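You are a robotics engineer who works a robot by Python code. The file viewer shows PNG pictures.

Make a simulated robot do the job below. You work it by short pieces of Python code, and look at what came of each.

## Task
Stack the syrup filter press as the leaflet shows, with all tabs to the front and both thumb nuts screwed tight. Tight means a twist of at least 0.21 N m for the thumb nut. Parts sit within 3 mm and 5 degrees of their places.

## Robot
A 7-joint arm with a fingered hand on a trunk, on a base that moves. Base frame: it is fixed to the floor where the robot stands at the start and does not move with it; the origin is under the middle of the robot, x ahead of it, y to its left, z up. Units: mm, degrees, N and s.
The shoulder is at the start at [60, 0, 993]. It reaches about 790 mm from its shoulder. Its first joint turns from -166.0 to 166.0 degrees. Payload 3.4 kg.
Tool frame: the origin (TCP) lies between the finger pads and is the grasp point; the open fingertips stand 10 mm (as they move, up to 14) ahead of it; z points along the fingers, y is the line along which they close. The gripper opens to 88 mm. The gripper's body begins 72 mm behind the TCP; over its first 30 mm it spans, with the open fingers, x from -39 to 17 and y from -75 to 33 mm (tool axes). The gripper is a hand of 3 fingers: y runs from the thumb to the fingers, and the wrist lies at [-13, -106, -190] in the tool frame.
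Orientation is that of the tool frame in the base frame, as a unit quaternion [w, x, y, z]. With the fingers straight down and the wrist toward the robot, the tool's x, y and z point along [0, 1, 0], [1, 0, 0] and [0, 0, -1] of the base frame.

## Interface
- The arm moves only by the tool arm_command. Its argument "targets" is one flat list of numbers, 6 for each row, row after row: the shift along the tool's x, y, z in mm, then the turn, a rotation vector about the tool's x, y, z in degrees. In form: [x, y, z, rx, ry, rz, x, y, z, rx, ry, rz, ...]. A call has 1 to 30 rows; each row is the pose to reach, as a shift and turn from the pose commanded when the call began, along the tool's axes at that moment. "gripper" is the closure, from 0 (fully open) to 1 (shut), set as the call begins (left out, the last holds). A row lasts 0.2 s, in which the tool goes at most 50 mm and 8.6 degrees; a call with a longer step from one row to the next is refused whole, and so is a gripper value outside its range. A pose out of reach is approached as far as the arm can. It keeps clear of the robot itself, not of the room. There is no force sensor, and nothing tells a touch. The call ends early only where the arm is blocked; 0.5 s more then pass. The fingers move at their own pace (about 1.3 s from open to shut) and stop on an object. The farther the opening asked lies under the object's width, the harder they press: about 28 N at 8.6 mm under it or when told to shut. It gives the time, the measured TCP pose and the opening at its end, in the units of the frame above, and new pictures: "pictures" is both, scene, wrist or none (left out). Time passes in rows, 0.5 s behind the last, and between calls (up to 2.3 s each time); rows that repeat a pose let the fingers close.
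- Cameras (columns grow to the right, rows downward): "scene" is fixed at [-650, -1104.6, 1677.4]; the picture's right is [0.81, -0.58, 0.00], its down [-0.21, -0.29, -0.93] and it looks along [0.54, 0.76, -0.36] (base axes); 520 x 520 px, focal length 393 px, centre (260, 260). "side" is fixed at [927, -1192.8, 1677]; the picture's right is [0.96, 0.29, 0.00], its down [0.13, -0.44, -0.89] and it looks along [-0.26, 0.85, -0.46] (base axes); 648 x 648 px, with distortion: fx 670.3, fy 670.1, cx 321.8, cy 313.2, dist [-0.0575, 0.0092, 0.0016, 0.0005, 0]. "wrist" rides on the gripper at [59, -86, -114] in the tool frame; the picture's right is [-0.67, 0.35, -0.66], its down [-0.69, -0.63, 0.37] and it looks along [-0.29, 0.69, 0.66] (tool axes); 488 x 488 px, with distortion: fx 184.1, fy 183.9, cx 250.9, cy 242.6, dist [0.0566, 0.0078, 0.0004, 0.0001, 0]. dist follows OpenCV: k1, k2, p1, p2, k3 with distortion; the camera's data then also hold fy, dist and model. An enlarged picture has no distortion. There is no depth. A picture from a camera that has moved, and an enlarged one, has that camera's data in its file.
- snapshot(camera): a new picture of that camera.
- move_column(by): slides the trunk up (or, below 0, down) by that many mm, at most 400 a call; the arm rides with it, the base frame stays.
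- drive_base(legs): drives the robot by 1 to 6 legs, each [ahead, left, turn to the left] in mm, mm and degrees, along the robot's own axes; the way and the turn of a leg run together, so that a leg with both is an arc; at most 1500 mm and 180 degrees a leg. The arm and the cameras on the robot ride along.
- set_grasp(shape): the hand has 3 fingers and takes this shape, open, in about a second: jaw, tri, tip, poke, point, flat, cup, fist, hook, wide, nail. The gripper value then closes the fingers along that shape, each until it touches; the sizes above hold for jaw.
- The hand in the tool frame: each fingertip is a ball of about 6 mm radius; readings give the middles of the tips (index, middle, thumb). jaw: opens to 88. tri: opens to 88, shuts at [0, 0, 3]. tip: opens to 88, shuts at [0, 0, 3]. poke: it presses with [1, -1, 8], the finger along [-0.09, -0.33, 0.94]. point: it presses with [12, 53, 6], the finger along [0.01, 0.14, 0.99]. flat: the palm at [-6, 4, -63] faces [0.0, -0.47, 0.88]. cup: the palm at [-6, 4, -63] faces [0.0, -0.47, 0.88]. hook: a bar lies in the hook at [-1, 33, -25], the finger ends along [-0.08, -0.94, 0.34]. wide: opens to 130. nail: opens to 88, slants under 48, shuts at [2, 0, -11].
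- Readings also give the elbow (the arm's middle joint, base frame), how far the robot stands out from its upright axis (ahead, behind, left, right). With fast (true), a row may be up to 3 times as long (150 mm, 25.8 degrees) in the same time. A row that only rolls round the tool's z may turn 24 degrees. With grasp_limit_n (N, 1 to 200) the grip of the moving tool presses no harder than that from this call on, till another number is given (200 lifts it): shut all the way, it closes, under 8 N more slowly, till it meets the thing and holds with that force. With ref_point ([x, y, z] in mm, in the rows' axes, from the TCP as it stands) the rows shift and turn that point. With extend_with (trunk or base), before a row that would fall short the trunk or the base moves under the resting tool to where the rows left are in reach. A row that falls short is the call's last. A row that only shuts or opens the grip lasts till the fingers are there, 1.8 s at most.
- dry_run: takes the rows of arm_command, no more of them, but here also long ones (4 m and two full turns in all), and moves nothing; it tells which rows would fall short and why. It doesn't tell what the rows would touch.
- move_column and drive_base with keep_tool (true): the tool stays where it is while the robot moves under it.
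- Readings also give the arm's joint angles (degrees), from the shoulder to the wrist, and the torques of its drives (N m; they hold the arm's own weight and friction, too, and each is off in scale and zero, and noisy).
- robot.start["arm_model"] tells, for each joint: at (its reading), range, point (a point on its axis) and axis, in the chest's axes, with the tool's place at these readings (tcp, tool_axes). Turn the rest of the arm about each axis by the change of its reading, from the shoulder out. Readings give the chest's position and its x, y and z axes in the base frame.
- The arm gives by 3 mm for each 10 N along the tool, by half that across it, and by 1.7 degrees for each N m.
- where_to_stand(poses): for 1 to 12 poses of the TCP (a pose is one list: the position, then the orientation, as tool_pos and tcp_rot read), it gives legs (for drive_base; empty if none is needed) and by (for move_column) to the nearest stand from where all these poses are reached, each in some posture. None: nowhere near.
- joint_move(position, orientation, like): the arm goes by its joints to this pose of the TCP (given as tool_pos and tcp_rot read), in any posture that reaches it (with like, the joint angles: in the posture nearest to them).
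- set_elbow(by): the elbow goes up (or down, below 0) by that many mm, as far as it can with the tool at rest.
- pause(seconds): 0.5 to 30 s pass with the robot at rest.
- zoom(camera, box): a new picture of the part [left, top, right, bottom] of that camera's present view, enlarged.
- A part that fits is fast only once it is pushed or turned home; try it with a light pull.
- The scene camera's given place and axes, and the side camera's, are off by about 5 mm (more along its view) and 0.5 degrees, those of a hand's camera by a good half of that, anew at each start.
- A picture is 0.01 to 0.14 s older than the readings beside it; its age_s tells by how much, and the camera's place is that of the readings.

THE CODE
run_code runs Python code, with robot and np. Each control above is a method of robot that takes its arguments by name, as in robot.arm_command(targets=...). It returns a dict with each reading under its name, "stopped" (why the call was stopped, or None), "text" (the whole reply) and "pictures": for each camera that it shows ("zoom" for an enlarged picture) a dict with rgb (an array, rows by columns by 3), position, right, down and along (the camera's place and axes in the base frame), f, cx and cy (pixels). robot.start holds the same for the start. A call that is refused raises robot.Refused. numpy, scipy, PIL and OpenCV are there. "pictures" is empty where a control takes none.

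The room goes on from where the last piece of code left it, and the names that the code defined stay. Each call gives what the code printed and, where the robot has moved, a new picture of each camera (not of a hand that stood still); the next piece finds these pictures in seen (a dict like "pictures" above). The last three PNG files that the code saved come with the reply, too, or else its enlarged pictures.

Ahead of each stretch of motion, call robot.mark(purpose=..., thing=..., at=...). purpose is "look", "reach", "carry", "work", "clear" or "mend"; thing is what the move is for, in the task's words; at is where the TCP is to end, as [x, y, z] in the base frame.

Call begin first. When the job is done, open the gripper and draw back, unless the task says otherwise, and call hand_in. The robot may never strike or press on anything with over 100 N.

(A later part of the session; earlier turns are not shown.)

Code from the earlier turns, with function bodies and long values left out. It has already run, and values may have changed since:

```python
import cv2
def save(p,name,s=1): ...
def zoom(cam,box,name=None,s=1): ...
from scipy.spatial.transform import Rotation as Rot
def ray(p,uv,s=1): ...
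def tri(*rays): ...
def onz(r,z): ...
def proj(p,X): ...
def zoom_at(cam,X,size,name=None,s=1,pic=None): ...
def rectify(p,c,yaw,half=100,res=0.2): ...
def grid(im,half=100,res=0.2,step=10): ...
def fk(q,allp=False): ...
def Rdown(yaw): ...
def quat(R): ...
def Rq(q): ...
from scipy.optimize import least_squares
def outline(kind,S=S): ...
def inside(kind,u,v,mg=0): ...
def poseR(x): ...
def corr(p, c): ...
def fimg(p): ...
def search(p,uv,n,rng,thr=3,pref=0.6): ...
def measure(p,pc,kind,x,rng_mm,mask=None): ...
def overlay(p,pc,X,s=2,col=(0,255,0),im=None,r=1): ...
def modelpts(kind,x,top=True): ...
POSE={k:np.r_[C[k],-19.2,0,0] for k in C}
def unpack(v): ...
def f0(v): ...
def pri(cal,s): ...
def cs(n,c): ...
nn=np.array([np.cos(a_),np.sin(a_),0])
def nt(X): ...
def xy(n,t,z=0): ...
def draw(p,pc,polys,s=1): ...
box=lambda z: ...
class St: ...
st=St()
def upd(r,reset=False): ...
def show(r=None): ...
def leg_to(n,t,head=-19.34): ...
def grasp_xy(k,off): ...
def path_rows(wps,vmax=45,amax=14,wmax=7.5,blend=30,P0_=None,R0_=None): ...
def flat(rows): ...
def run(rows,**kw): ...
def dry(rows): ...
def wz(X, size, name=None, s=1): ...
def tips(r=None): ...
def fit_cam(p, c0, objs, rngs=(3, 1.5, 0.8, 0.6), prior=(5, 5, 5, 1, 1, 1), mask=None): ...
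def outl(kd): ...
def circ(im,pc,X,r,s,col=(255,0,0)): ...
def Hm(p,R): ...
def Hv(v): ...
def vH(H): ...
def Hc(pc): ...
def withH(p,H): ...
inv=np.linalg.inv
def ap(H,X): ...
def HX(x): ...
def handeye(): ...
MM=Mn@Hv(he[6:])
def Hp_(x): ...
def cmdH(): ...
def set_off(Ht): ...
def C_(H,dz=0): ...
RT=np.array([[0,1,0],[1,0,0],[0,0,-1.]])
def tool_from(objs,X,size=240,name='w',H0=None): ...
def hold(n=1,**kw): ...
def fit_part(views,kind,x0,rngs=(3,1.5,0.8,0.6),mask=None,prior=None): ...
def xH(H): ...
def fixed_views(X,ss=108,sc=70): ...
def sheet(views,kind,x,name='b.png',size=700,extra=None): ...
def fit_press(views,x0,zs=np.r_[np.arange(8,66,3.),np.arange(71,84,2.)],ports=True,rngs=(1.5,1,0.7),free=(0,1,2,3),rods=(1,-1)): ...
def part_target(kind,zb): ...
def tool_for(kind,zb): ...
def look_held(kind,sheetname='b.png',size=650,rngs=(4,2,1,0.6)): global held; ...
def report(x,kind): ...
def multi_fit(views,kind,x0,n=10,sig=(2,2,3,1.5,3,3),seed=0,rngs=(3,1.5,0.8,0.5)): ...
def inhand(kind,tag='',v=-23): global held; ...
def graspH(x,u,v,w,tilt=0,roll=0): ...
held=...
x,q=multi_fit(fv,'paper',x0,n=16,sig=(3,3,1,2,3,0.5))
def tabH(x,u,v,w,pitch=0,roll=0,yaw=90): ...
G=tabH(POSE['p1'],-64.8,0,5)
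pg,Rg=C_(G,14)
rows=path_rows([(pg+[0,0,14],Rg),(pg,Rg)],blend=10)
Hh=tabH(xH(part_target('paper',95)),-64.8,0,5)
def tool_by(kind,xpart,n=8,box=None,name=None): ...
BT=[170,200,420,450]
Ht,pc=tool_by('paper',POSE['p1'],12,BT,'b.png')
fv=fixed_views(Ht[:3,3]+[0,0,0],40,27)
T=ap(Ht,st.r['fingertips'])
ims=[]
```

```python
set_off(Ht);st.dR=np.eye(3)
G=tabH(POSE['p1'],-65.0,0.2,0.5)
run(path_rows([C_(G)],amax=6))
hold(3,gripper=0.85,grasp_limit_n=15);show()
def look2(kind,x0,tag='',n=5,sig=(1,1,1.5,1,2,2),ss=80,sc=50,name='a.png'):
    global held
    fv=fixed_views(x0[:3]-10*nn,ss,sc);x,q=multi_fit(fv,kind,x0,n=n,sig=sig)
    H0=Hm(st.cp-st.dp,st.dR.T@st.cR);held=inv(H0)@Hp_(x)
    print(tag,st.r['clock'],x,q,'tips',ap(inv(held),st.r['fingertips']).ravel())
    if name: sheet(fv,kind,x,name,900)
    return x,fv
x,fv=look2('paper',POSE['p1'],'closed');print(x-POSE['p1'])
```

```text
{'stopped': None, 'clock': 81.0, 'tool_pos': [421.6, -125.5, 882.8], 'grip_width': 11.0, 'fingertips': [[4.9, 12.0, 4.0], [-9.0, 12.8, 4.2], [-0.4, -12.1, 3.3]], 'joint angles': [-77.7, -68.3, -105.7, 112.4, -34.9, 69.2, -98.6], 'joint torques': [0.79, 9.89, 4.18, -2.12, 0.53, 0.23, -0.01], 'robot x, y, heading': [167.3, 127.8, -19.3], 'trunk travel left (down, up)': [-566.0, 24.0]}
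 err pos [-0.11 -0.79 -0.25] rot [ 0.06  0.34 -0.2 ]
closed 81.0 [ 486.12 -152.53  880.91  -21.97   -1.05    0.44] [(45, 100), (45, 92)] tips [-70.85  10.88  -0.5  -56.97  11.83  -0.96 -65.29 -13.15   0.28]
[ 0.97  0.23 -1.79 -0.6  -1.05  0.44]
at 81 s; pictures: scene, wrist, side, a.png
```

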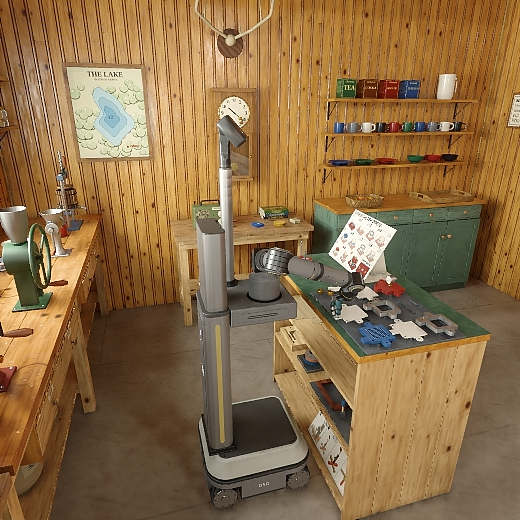

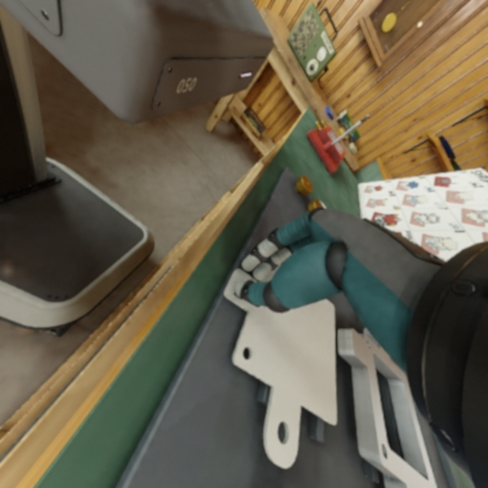

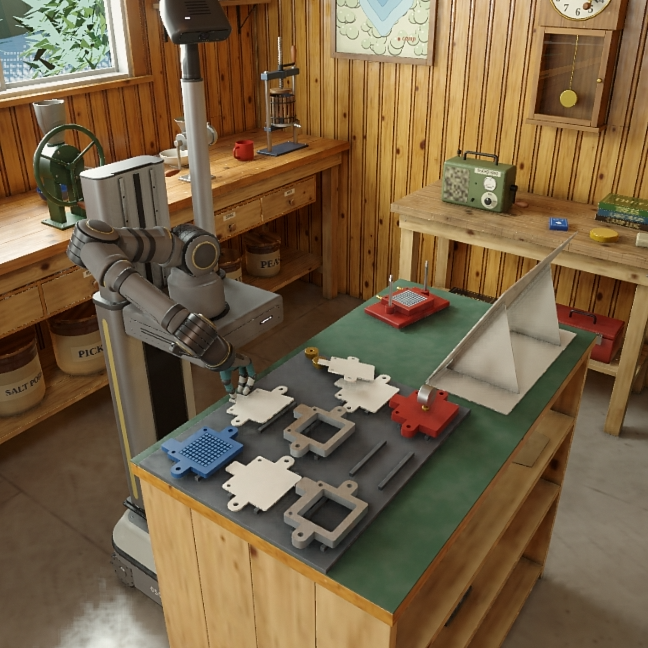

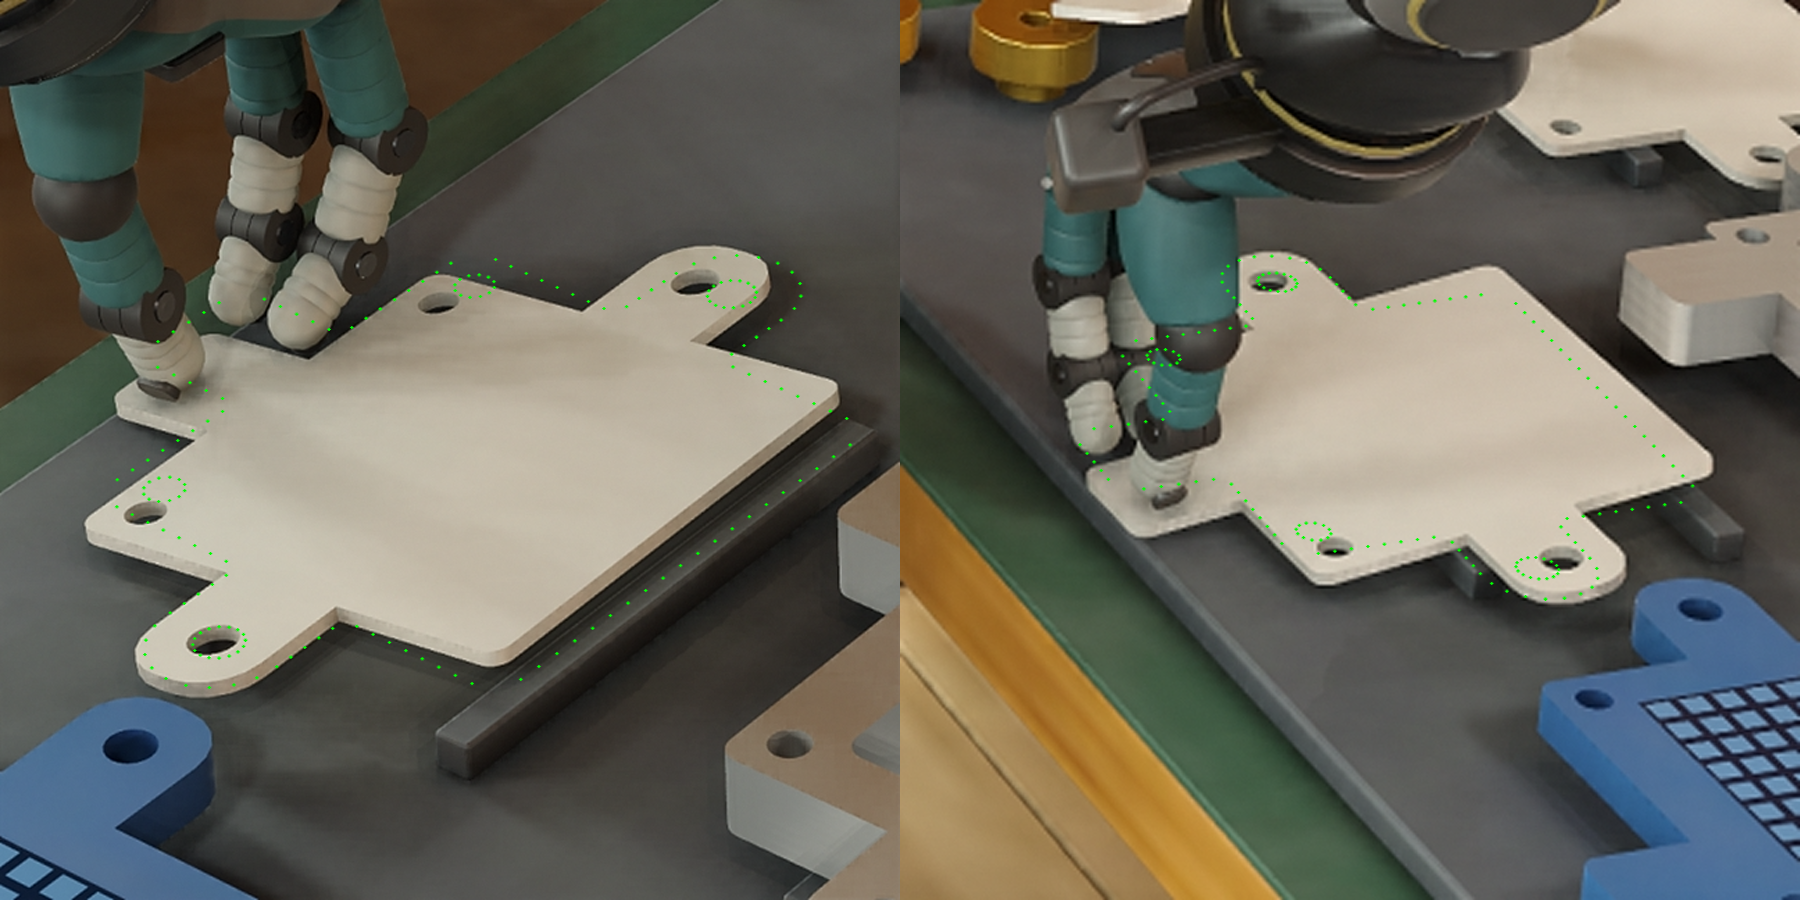

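```python
def init_from(obs,x0):
    def f(x): return np.concatenate([proj(c,ap(Hp_(x),[*k,0]))[0]-np.array(uv)*c['rgb'].shape[0]/900 for k,c,uv in obs])
    return least_squares(f,x0).x
x0=init_from([((0,68),fv[0],(695,282)),((0,-68),fv[0],(213,640)),((-41,41),fv[0],(439,303)),((-41,-41),fv[0],(145,513)),((0,68),fv[1],(368,282)),((0,-68),fv[1],(661,559)),((-41,-41),fv[1],(434,547))],POSE['p1'])
x,fv=look2('paper',x0,'closed',n=2);print(x-POSE['p1'],nt(x[:3]))
Ht2,pc=tool_by('paper',x,4,BT,'b.png');print(ap(inv(Hp_(x))@Ht2,st.r['fingertips']))
print(ap(Ht2,st.r['fingertips']), ap(Hp_(x),[[-76,14,-3],[-76,-14,-3],[-50,14,-3],[-50,-50,-3]]))
f2=fixed_views(Ht2[:3,3],30,20)
save(np.hstack([cv2.resize(f['rgb'],(900,900),interpolation=cv2.INTER_CUBIC) for f in f2]),'c.png')
```

```text
closed 81.0 [ 483.68 -156.35  884.8   -18.53   -7.67   -0.14] [(214, 227), (173, 199)] tips [-69.09  19.51   3.7  -55.31  19.63   1.65 -64.93  -4.82   3.79]
[-1.47 -3.59  2.1   2.84 -7.67 -0.14] [508.17  12.65 884.8 ]
fit [(99, 132)] offset [-2.74  4.4  -1.03] [0.05 0.03 0.18]
[[-69.09  19.24   4.58]
 [-55.32  19.31   2.54]
 [-65.01  -5.11   4.7 ]]
[[ 424.3  -116.15  880.07]
 [ 437.52 -120.52  879.88]
 [ 420.38 -140.52  880.79]] [[ 417.1  -119.28  871.64]
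 [ 408.19 -145.83  871.71]
 [ 441.53 -127.47  875.11]
 [ 421.17 -188.15  875.27]]
at 81 s; pictures: a.png, b.png, c.png
```

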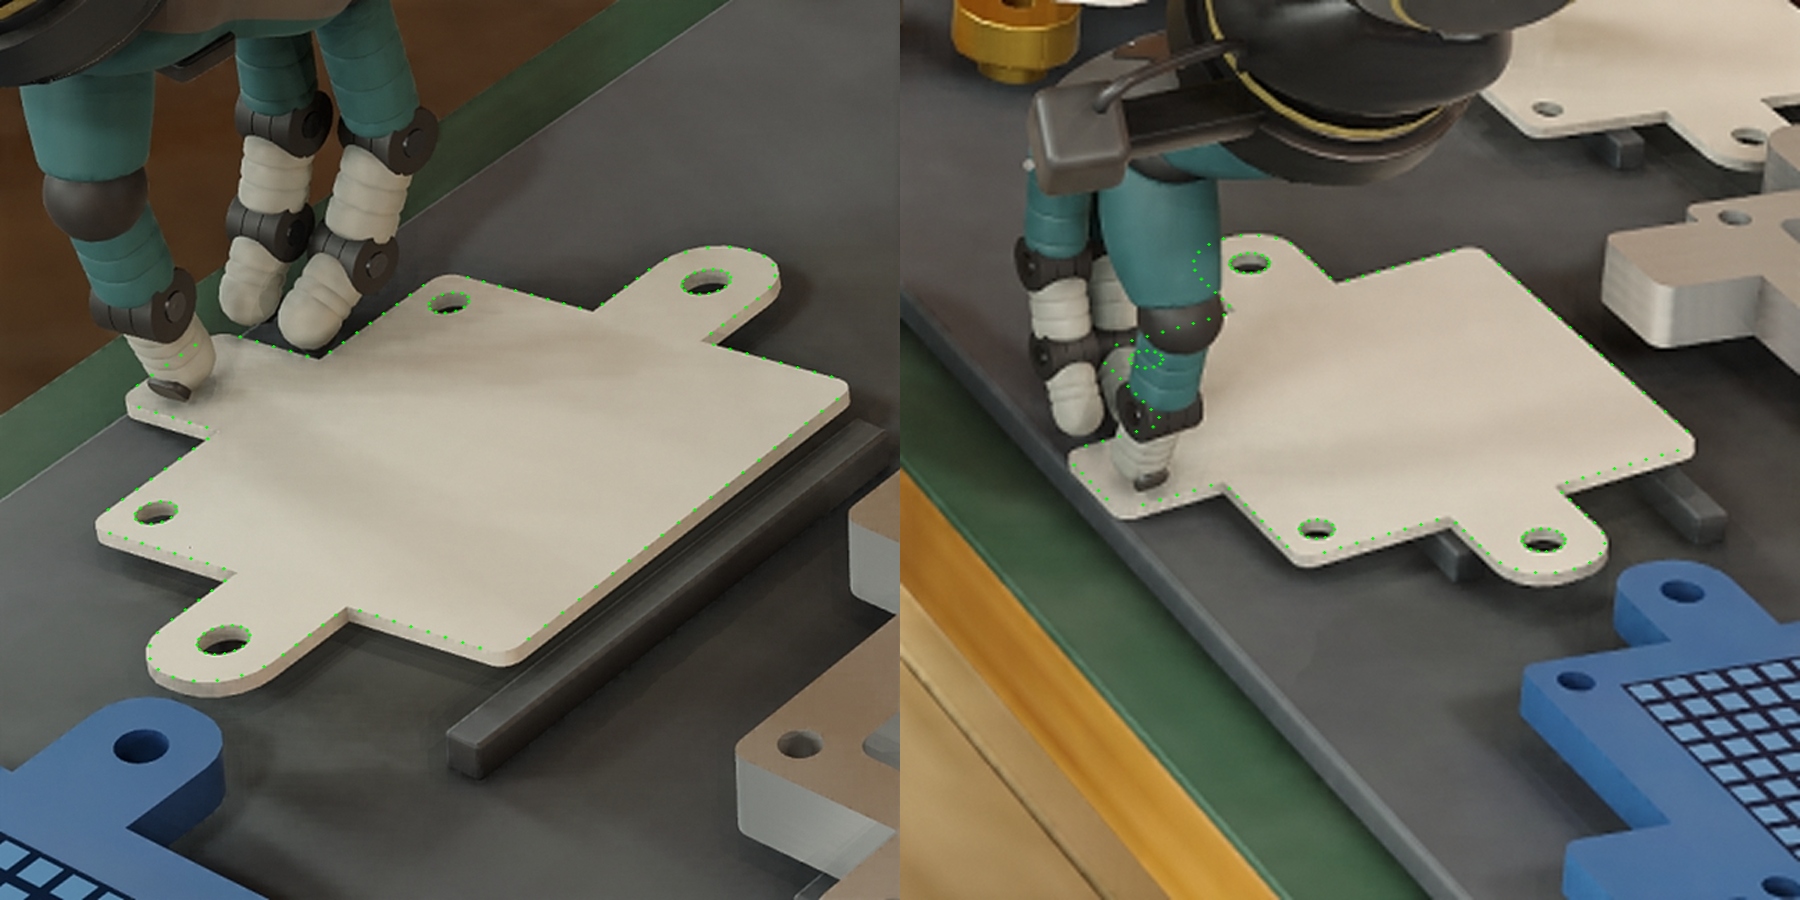

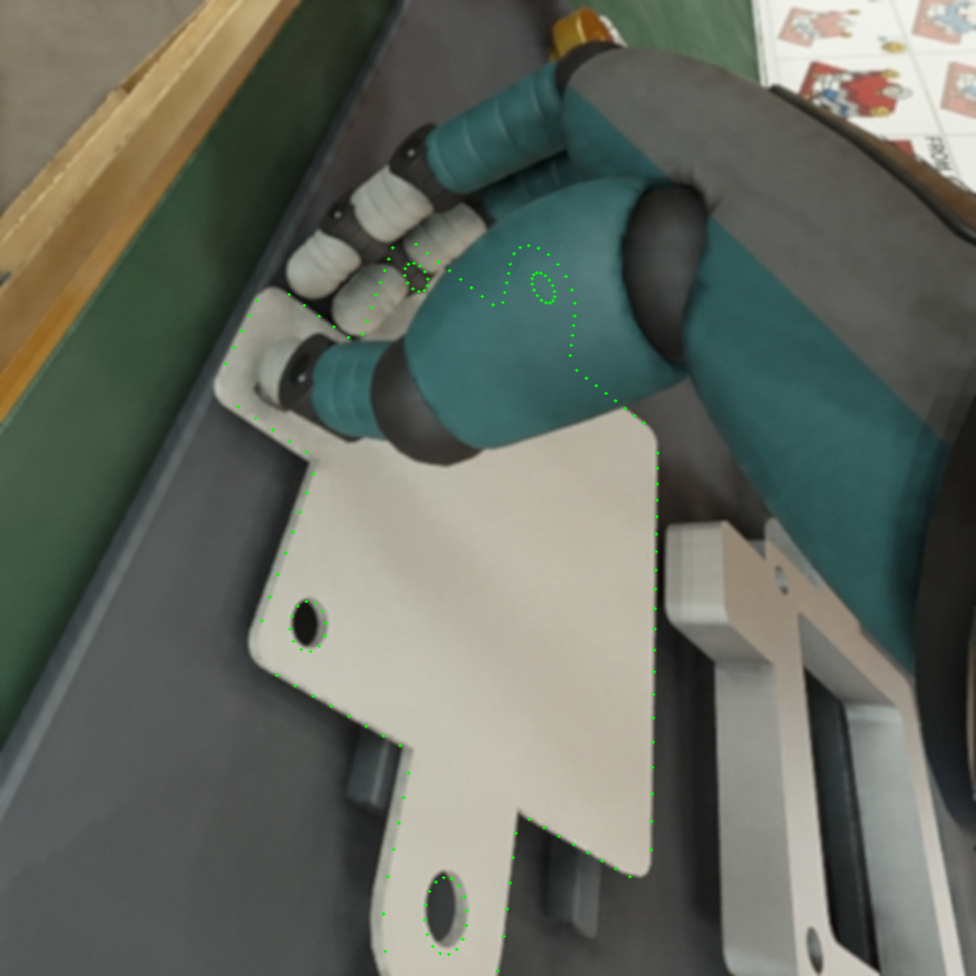

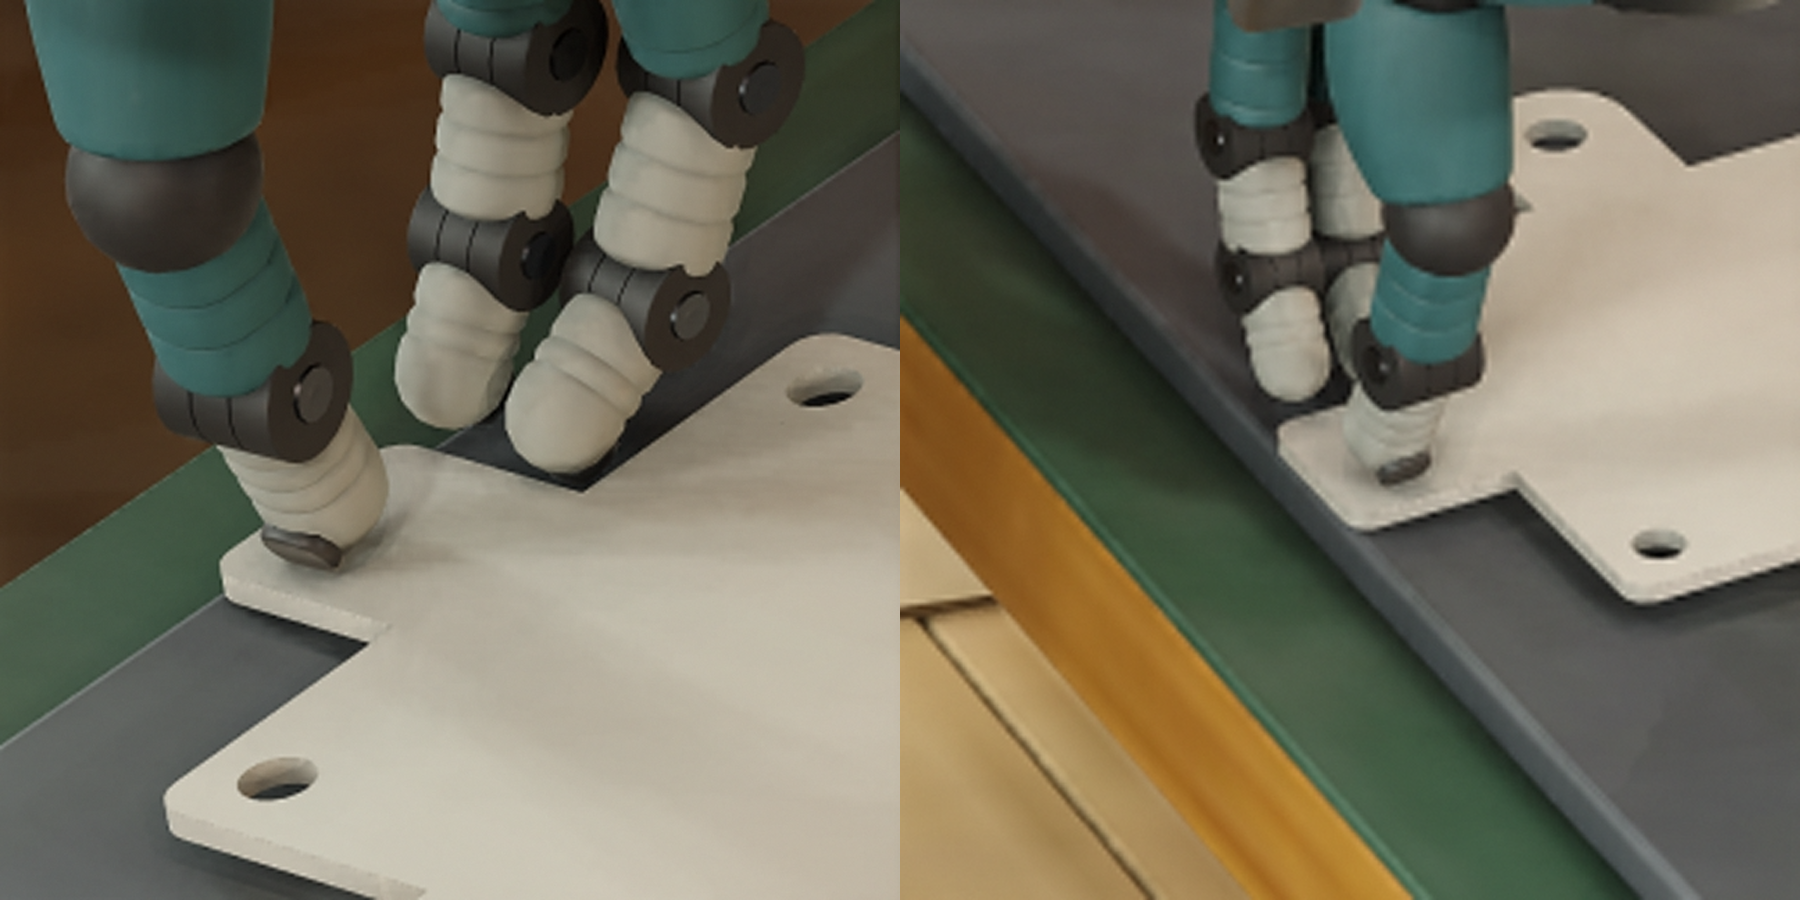

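```python
set_off(Ht2);st.dR=np.eye(3)
xl=x.copy();xl[2]=882.68;xl[4:]=0
G=tabH(xl,-68.5,0,0.8)
robot.mark(purpose='mend',thing='filter paper',at=[float(v) for v in G[:3,3]])
p_,R_=C_(G)
run([((st.cp+p_)/2,R_),(p_,R_),(p_,R_)],gripper=0.56);show()
x,fv=look2('paper',xl,'open',n=4);print(nt(x[:3]))
Ht,pc=tool_by('paper',x,6,BT,'b.png');print(ap(inv(Hp_(x))@Ht,st.r['fingertips']))
f2=fixed_views(Ht[:3,3],30,20);T=ap(Ht,st.r['fingertips']);ims=[]
for f in f2:
    s=900/f['rgb'].shape[0];im=overlay(f,f,T,s)
    for t in T: circ(im,f,t,5.5,s)
    ims.append(im)
save(np.hstack(ims),'c.png')
```

```text
{'stopped': None, 'clock': 81.9, 'tool_pos': [415.7, -130.9, 882.1], 'grip_width': 37.2, 'fingertips': [[5.0, 24.4, 4.0], [-9.0, 25.3, 3.9], [0.2, -26.8, 2.0]], 'joint angles': [-78.1, -69.0, -105.9, 111.0, -35.5, 71.8, -101.6], 'joint torques': [0.76, 10.56, 4.09, -1.97, 0.52, 0.27, 0.05], 'robot x, y, heading': [167.3, 127.8, -19.3], 'trunk travel left (down, up)': [-566.0, 24.0]}
 err pos [-0.3  -0.72 -0.35] rot [0.04 0.23 0.11]
open 81.9 [ 484.19 -156.69  882.71  -18.51   -0.03   -0.02] [(211, 223), (185, 202)] tips [-74.08  24.58  -3.17 -60.07  25.47  -3.08 -69.29 -26.62  -1.2 ]
[508.75  12.51 882.71]
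fit [(110, 126)] offset [-1.91  4.07 -1.77] [-0.2  -0.16 -0.2 ]
[[-75.06  24.62  -2.36]
 [-61.06  25.57  -2.32]
 [-70.09 -26.57  -0.52]]
at 82 s; pictures: scene, wrist, side, a.png, b.png, c.png
```

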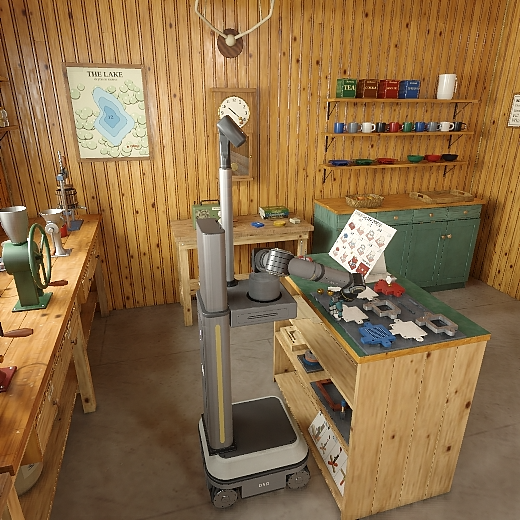

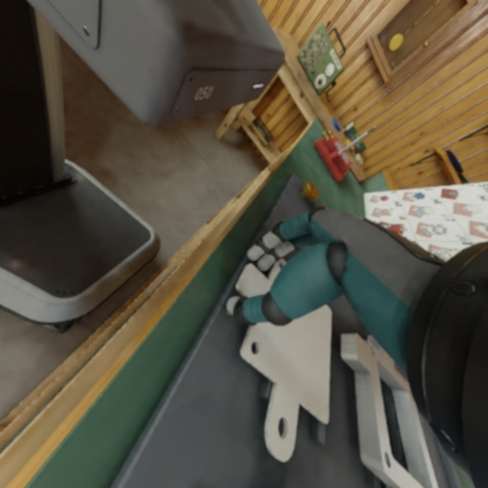

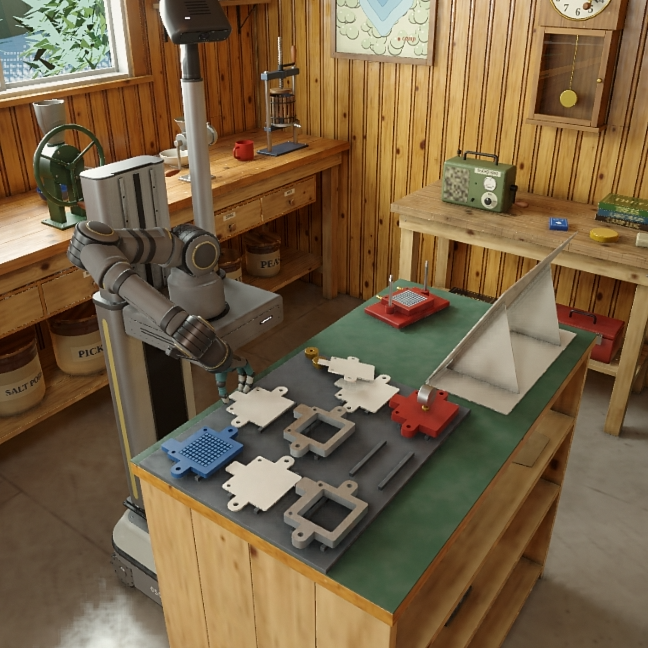

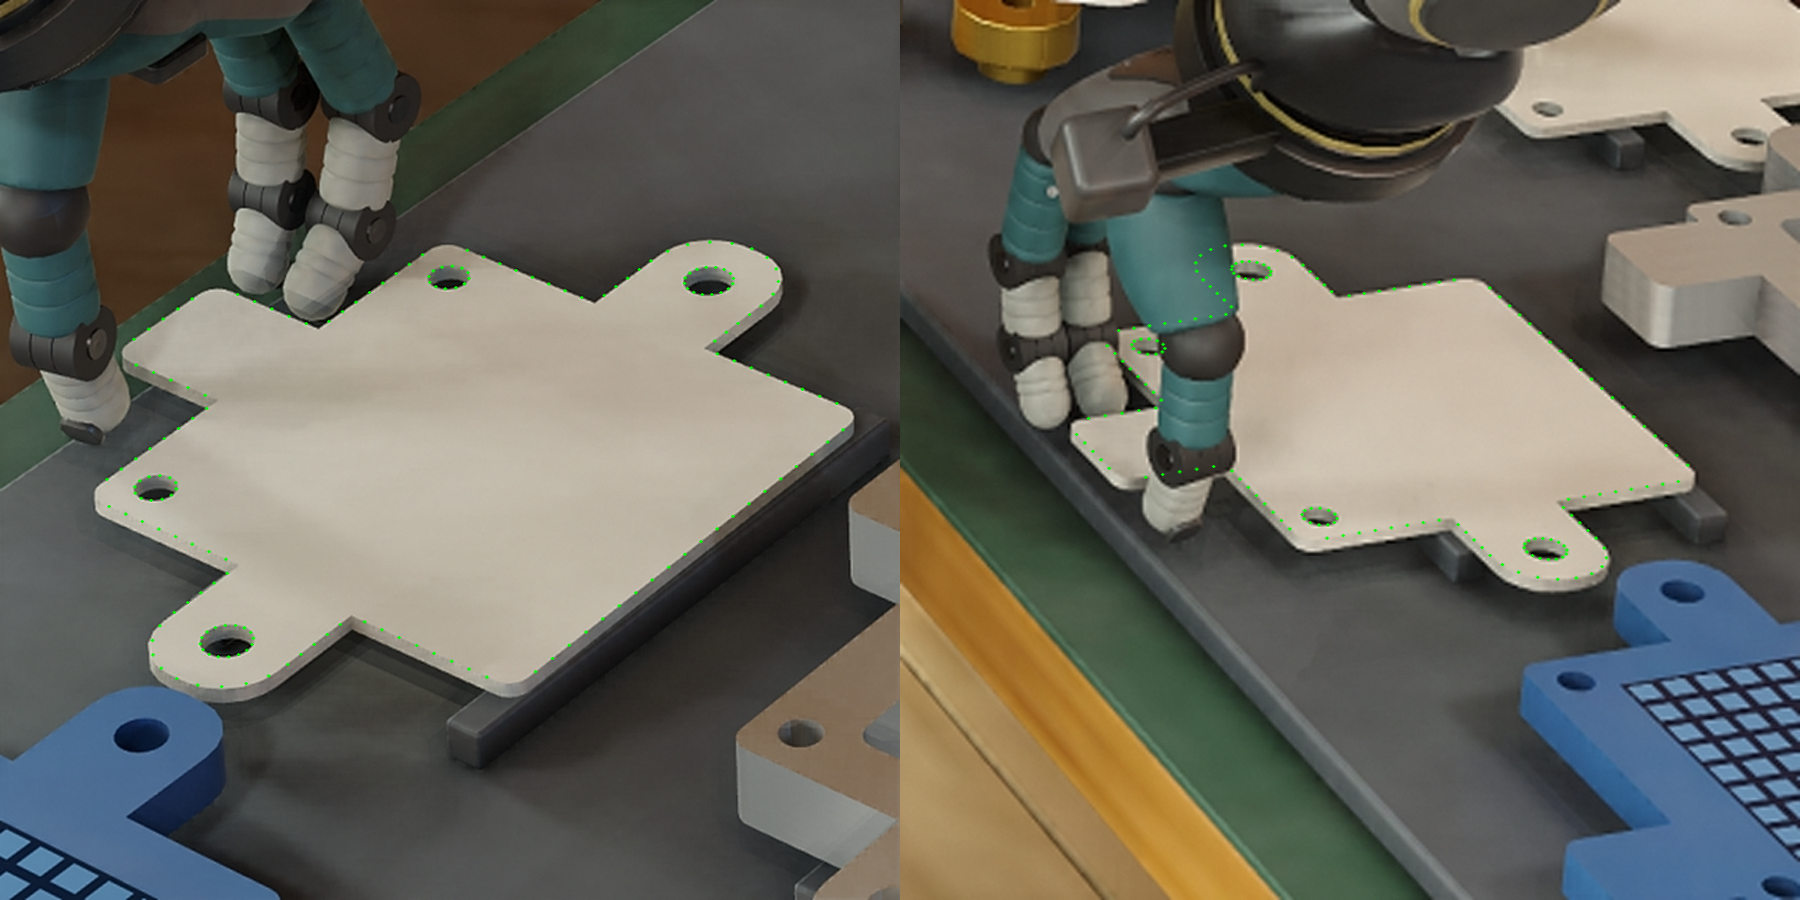

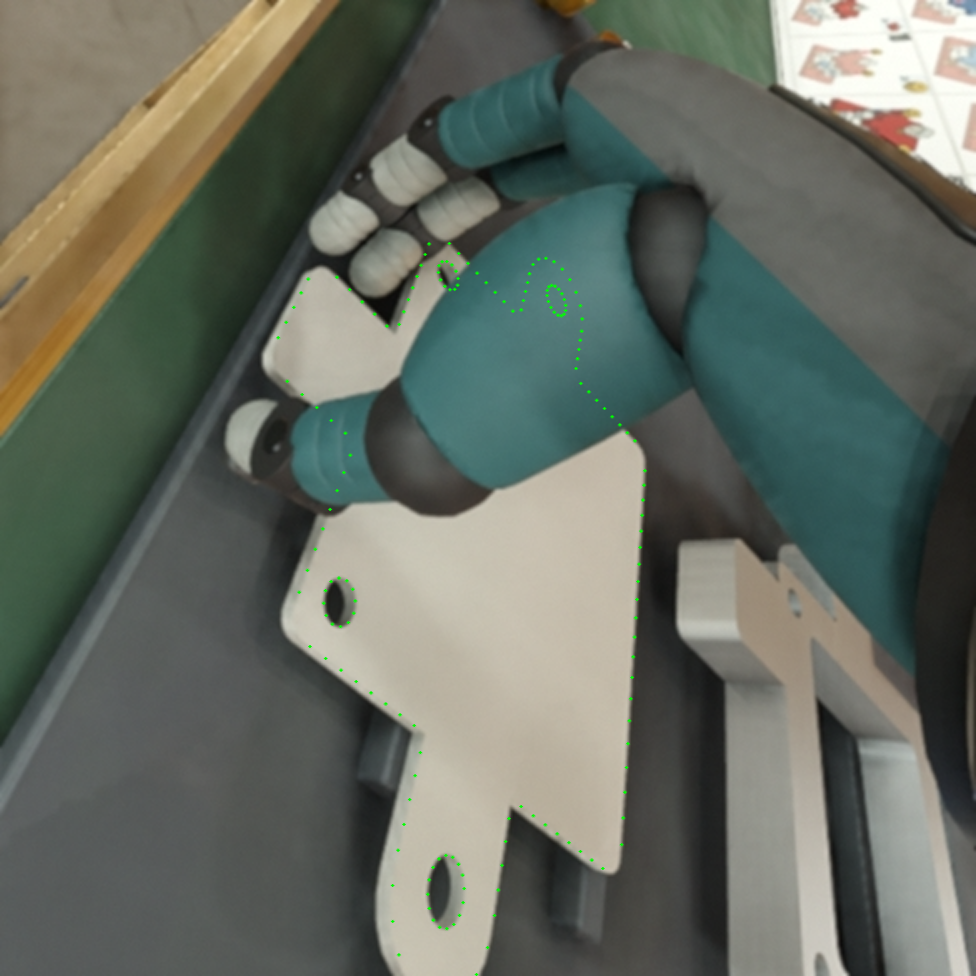

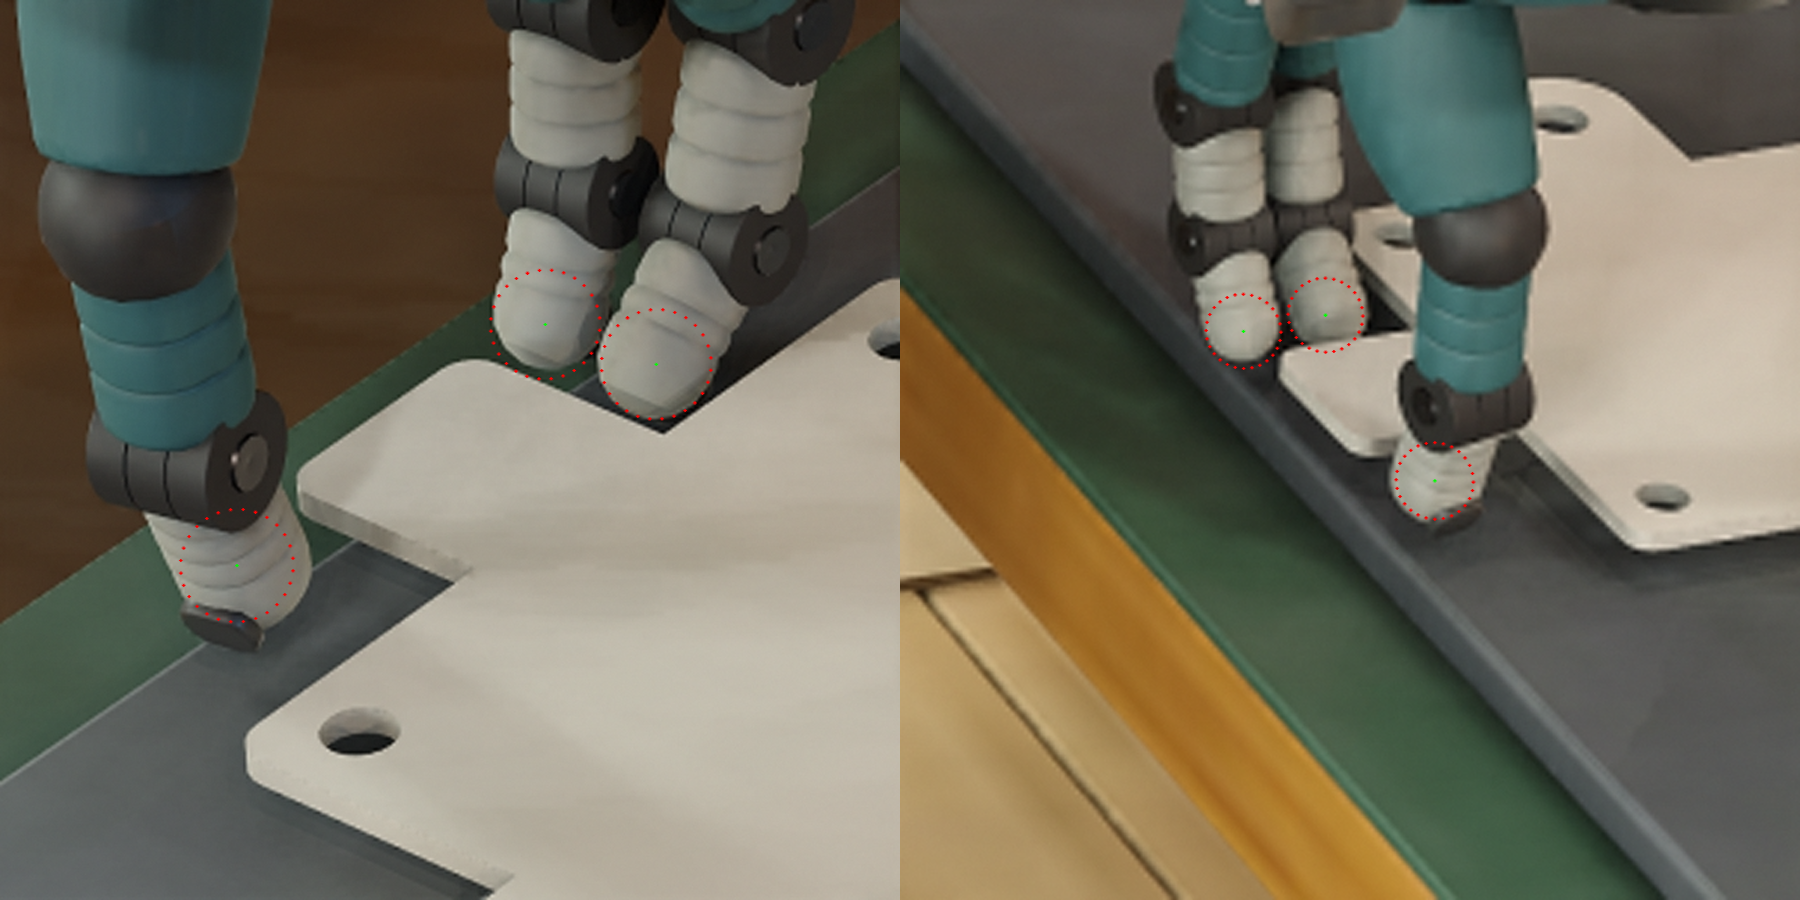

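```python
POSE['p1']=x.copy();POSE['p1'][4:]=0
set_off(Ht)
G=tabH(POSE['p1'],-65.6,0.6,1.2)
run(path_rows([C_(G)],amax=3))
hold(3,gripper=0.85,grasp_limit_n=15);show()
x,fv=look2('paper',POSE['p1'],'closed');print(x-POSE['p1'])
f2=fixed_views(G[:3,3],30,20)
save(np.hstack([cv2.resize(f['rgb'],(900,900),interpolation=cv2.INTER_CUBIC) for f in f2]),'c.png')
```

```text
{'stopped': None, 'clock': 83.8, 'tool_pos': [420.6, -131.6, 882.2], 'grip_width': 24.3, 'fingertips': [[5.2, 16.3, 3.0], [-10.4, 17.8, 3.0], [0.6, -18.1, 1.6]], 'joint angles': [-78.4, -69.1, -105.8, 110.8, -35.6, 71.1, -101.2], 'joint torques': [0.76, 10.05, 4.18, -2.08, 0.53, 0.24, -0.04], 'robot x, y, heading': [167.3, 127.8, -19.3], 'trunk travel left (down, up)': [-566.0, 24.0]}
 err pos [ 0.34 -0.38  0.06] rot [ 0.01 -0.27 -0.29]
closed 83.8 [ 483.81 -157.69  883.09  -19.78    0.33   -0.14] [(199, 216), (172, 196)] tips [-71.13  16.4   -2.55 -55.57  18.24  -2.46 -65.78 -17.89  -1.2 ]
[-0.37 -1.    0.38 -1.28  0.33 -0.14]
at 84 s; pictures: scene, wrist, side, a.png, c.png
```

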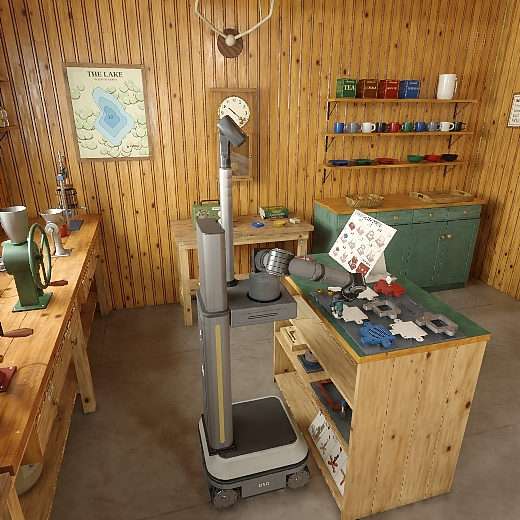

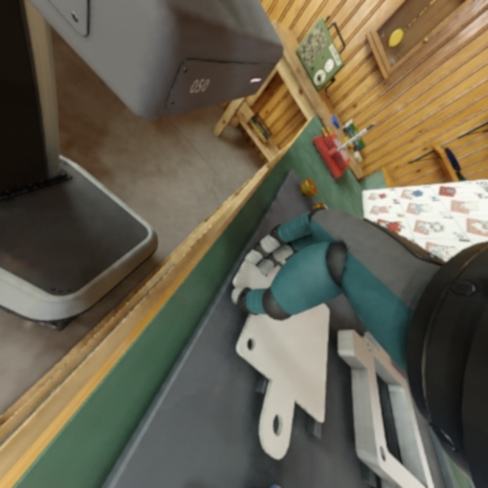

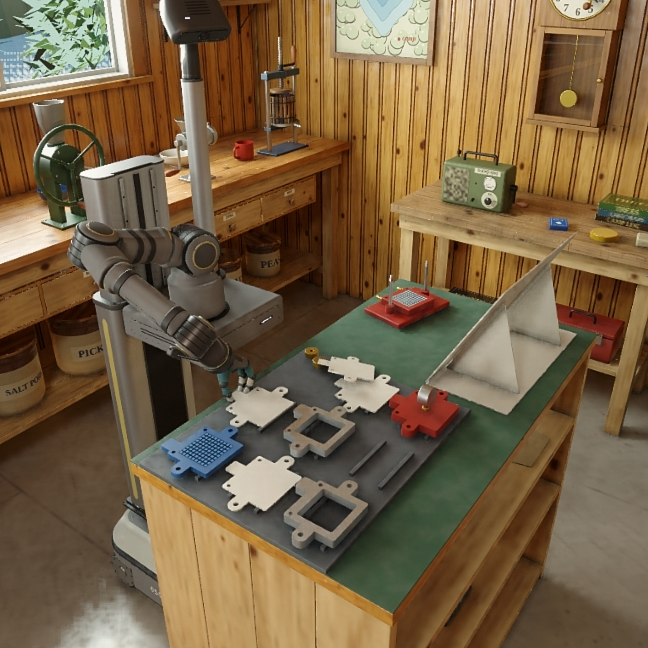

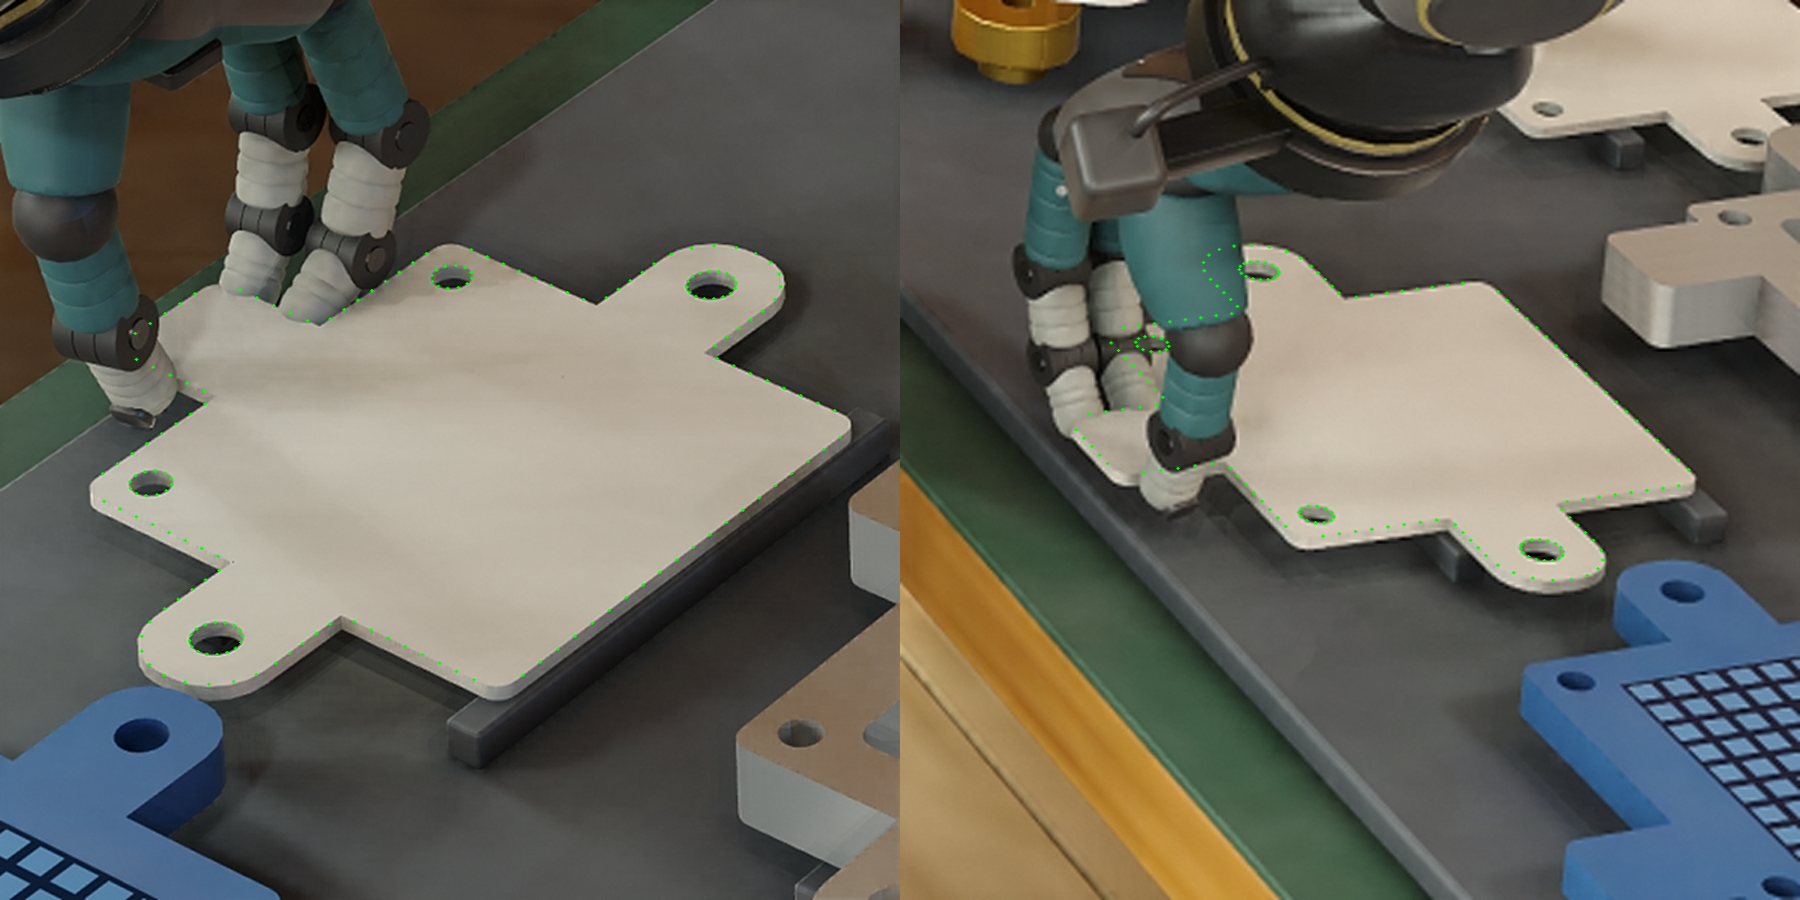

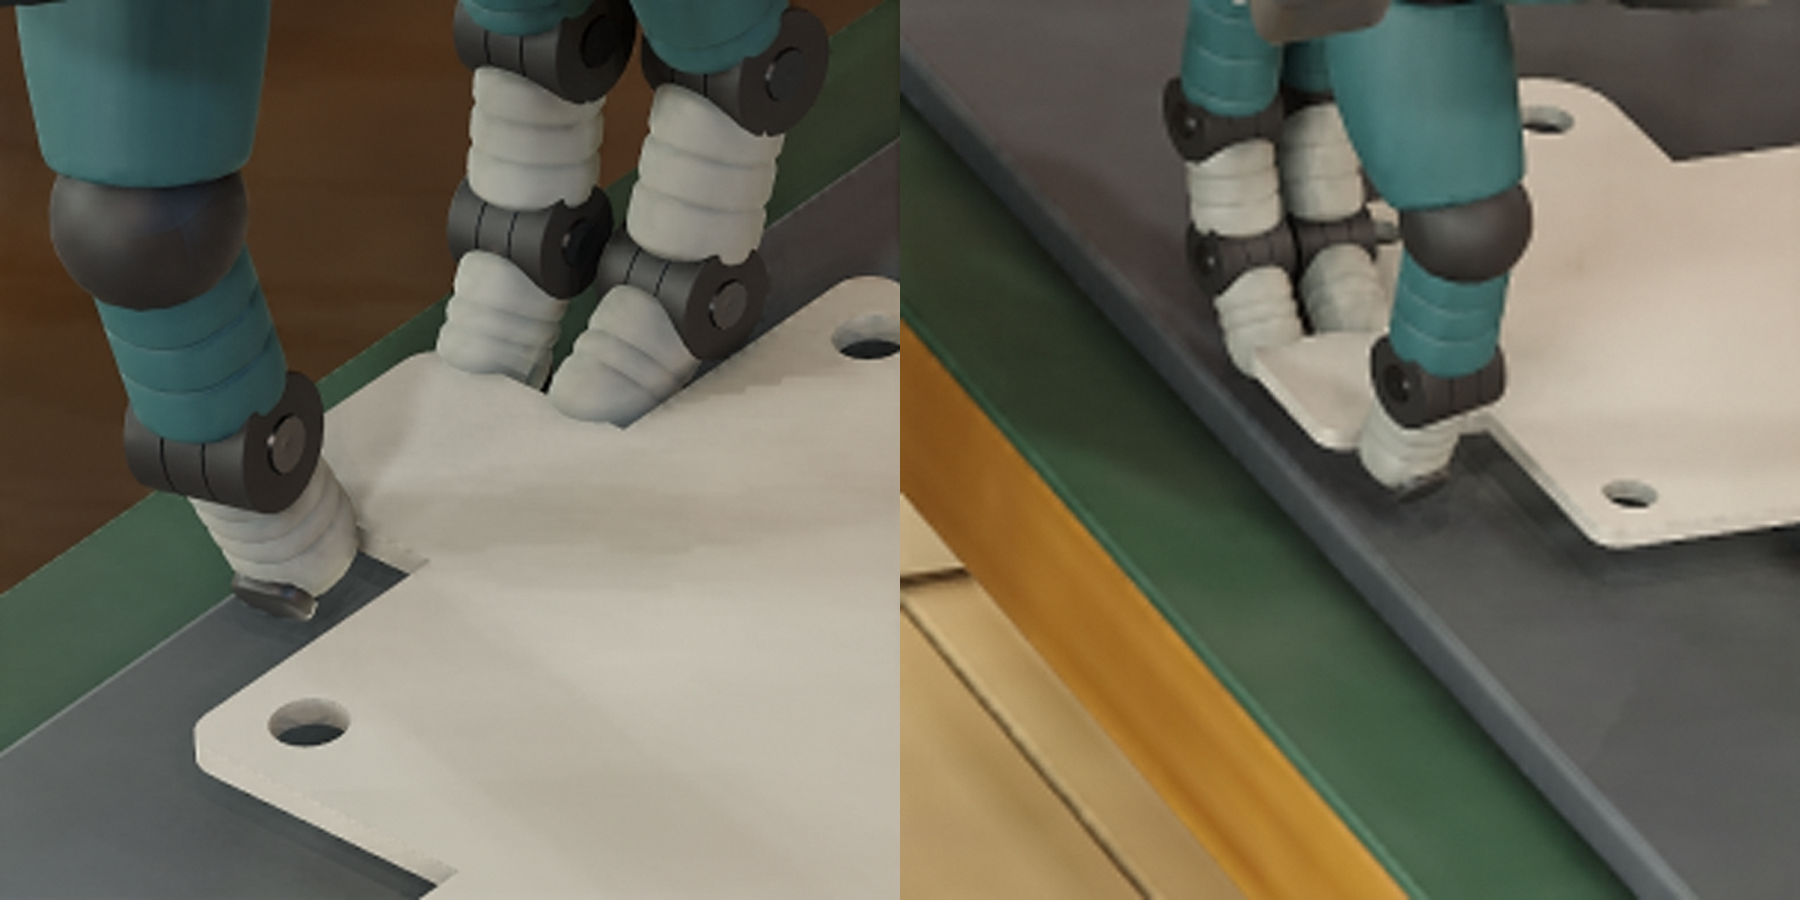

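```python
robot.mark(purpose='carry',thing='filter paper',at=[float(v) for v in tool_for('paper',0)[:3,3]])
def pred(): return xH(Hm(st.cp-st.dp,st.dR.T@st.cR)@held)
run(path_rows([(st.cp+[0,0,16],None)],amax=5))
def track(kind,tag,name='a.png',ss=90,sc=60):
    # search over droop about the pinch first
    global held
    H0=Hm(st.cp-st.dp,st.dR.T@st.cR);fv=fixed_views(pred()[:3]-10*nn,ss,sc);best=None
    for a in(0,-3,3,-6,-9,-12,-16):
      for b in (0,-4,4):
        h=Hv([0,0,0,b,a,0])@held
        x,q=fit_part(fv,kind,xH(H0@h),(3,1.5,0.7));s=sum(k for k,_ in q)
        if best is None or s>best[1]: best=(x,s)
        if best[1]>330: break
      if best[1]>330: break
    x,q=fit_part(fv,kind,best[0],(1,0.6));held=inv(H0)@Hp_(x)
    print(tag,st.r['clock'],x,q,'tips',ap(inv(held),st.r['fingertips']).ravel())
    if name: sheet(fv,kind,x,name,900)
    return x,fv
x,fv=track('paper','lifted')
if st.r['grip_width']>20:
    for i in range(2):
        upd(robot.pause(seconds=1.5));x,fv=track('paper','wait')
show()
```

```text
lifted 84.9 [ 484.73 -156.38  895.73  -19.03    2.91   -0.53] [(205, 222), (170, 195)] tips [-70.94  16.42  -2.17 -55.76  17.45  -1.49 -66.5  -18.55  -0.97]
wait 86.4 [ 484.87 -156.88  896.3   -19.      2.86   -0.54] [(207, 221), (171, 192)] tips [-71.2   16.89  -2.69 -56.03  17.91  -2.02 -66.77 -18.09  -1.5 ]
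wait 87.9 [ 484.93 -156.89  896.26  -19.01    2.88   -0.52] [(208, 223), (171, 193)] tips [-71.27  16.86  -2.69 -56.09  17.88  -2.01 -66.84 -18.12  -1.48]
{'stopped': None, 'clock': 87.9, 'tool_pos': [421.3, -130.8, 897.0], 'grip_width': 23.8, 'fingertips': [[4.8, 16.9, 2.9], [-10.4, 17.8, 3.0], [0.6, -18.1, 1.6]], 'joint angles': [-77.7, -67.8, -103.7, 110.8, -34.1, 72.7, -100.6], 'joint torques': [0.74, 9.88, 4.26, -2.26, 0.56, 0.2, 0.0], 'robot x, y, heading': [167.3, 127.8, -19.3], 'trunk travel left (down, up)': [-566.0, 24.0]}
 err pos [ 1.04  0.42 -1.14] rot [-0.06 -0.03 -0.18]
at 88 s; pictures: scene, wrist, side, a.png
```

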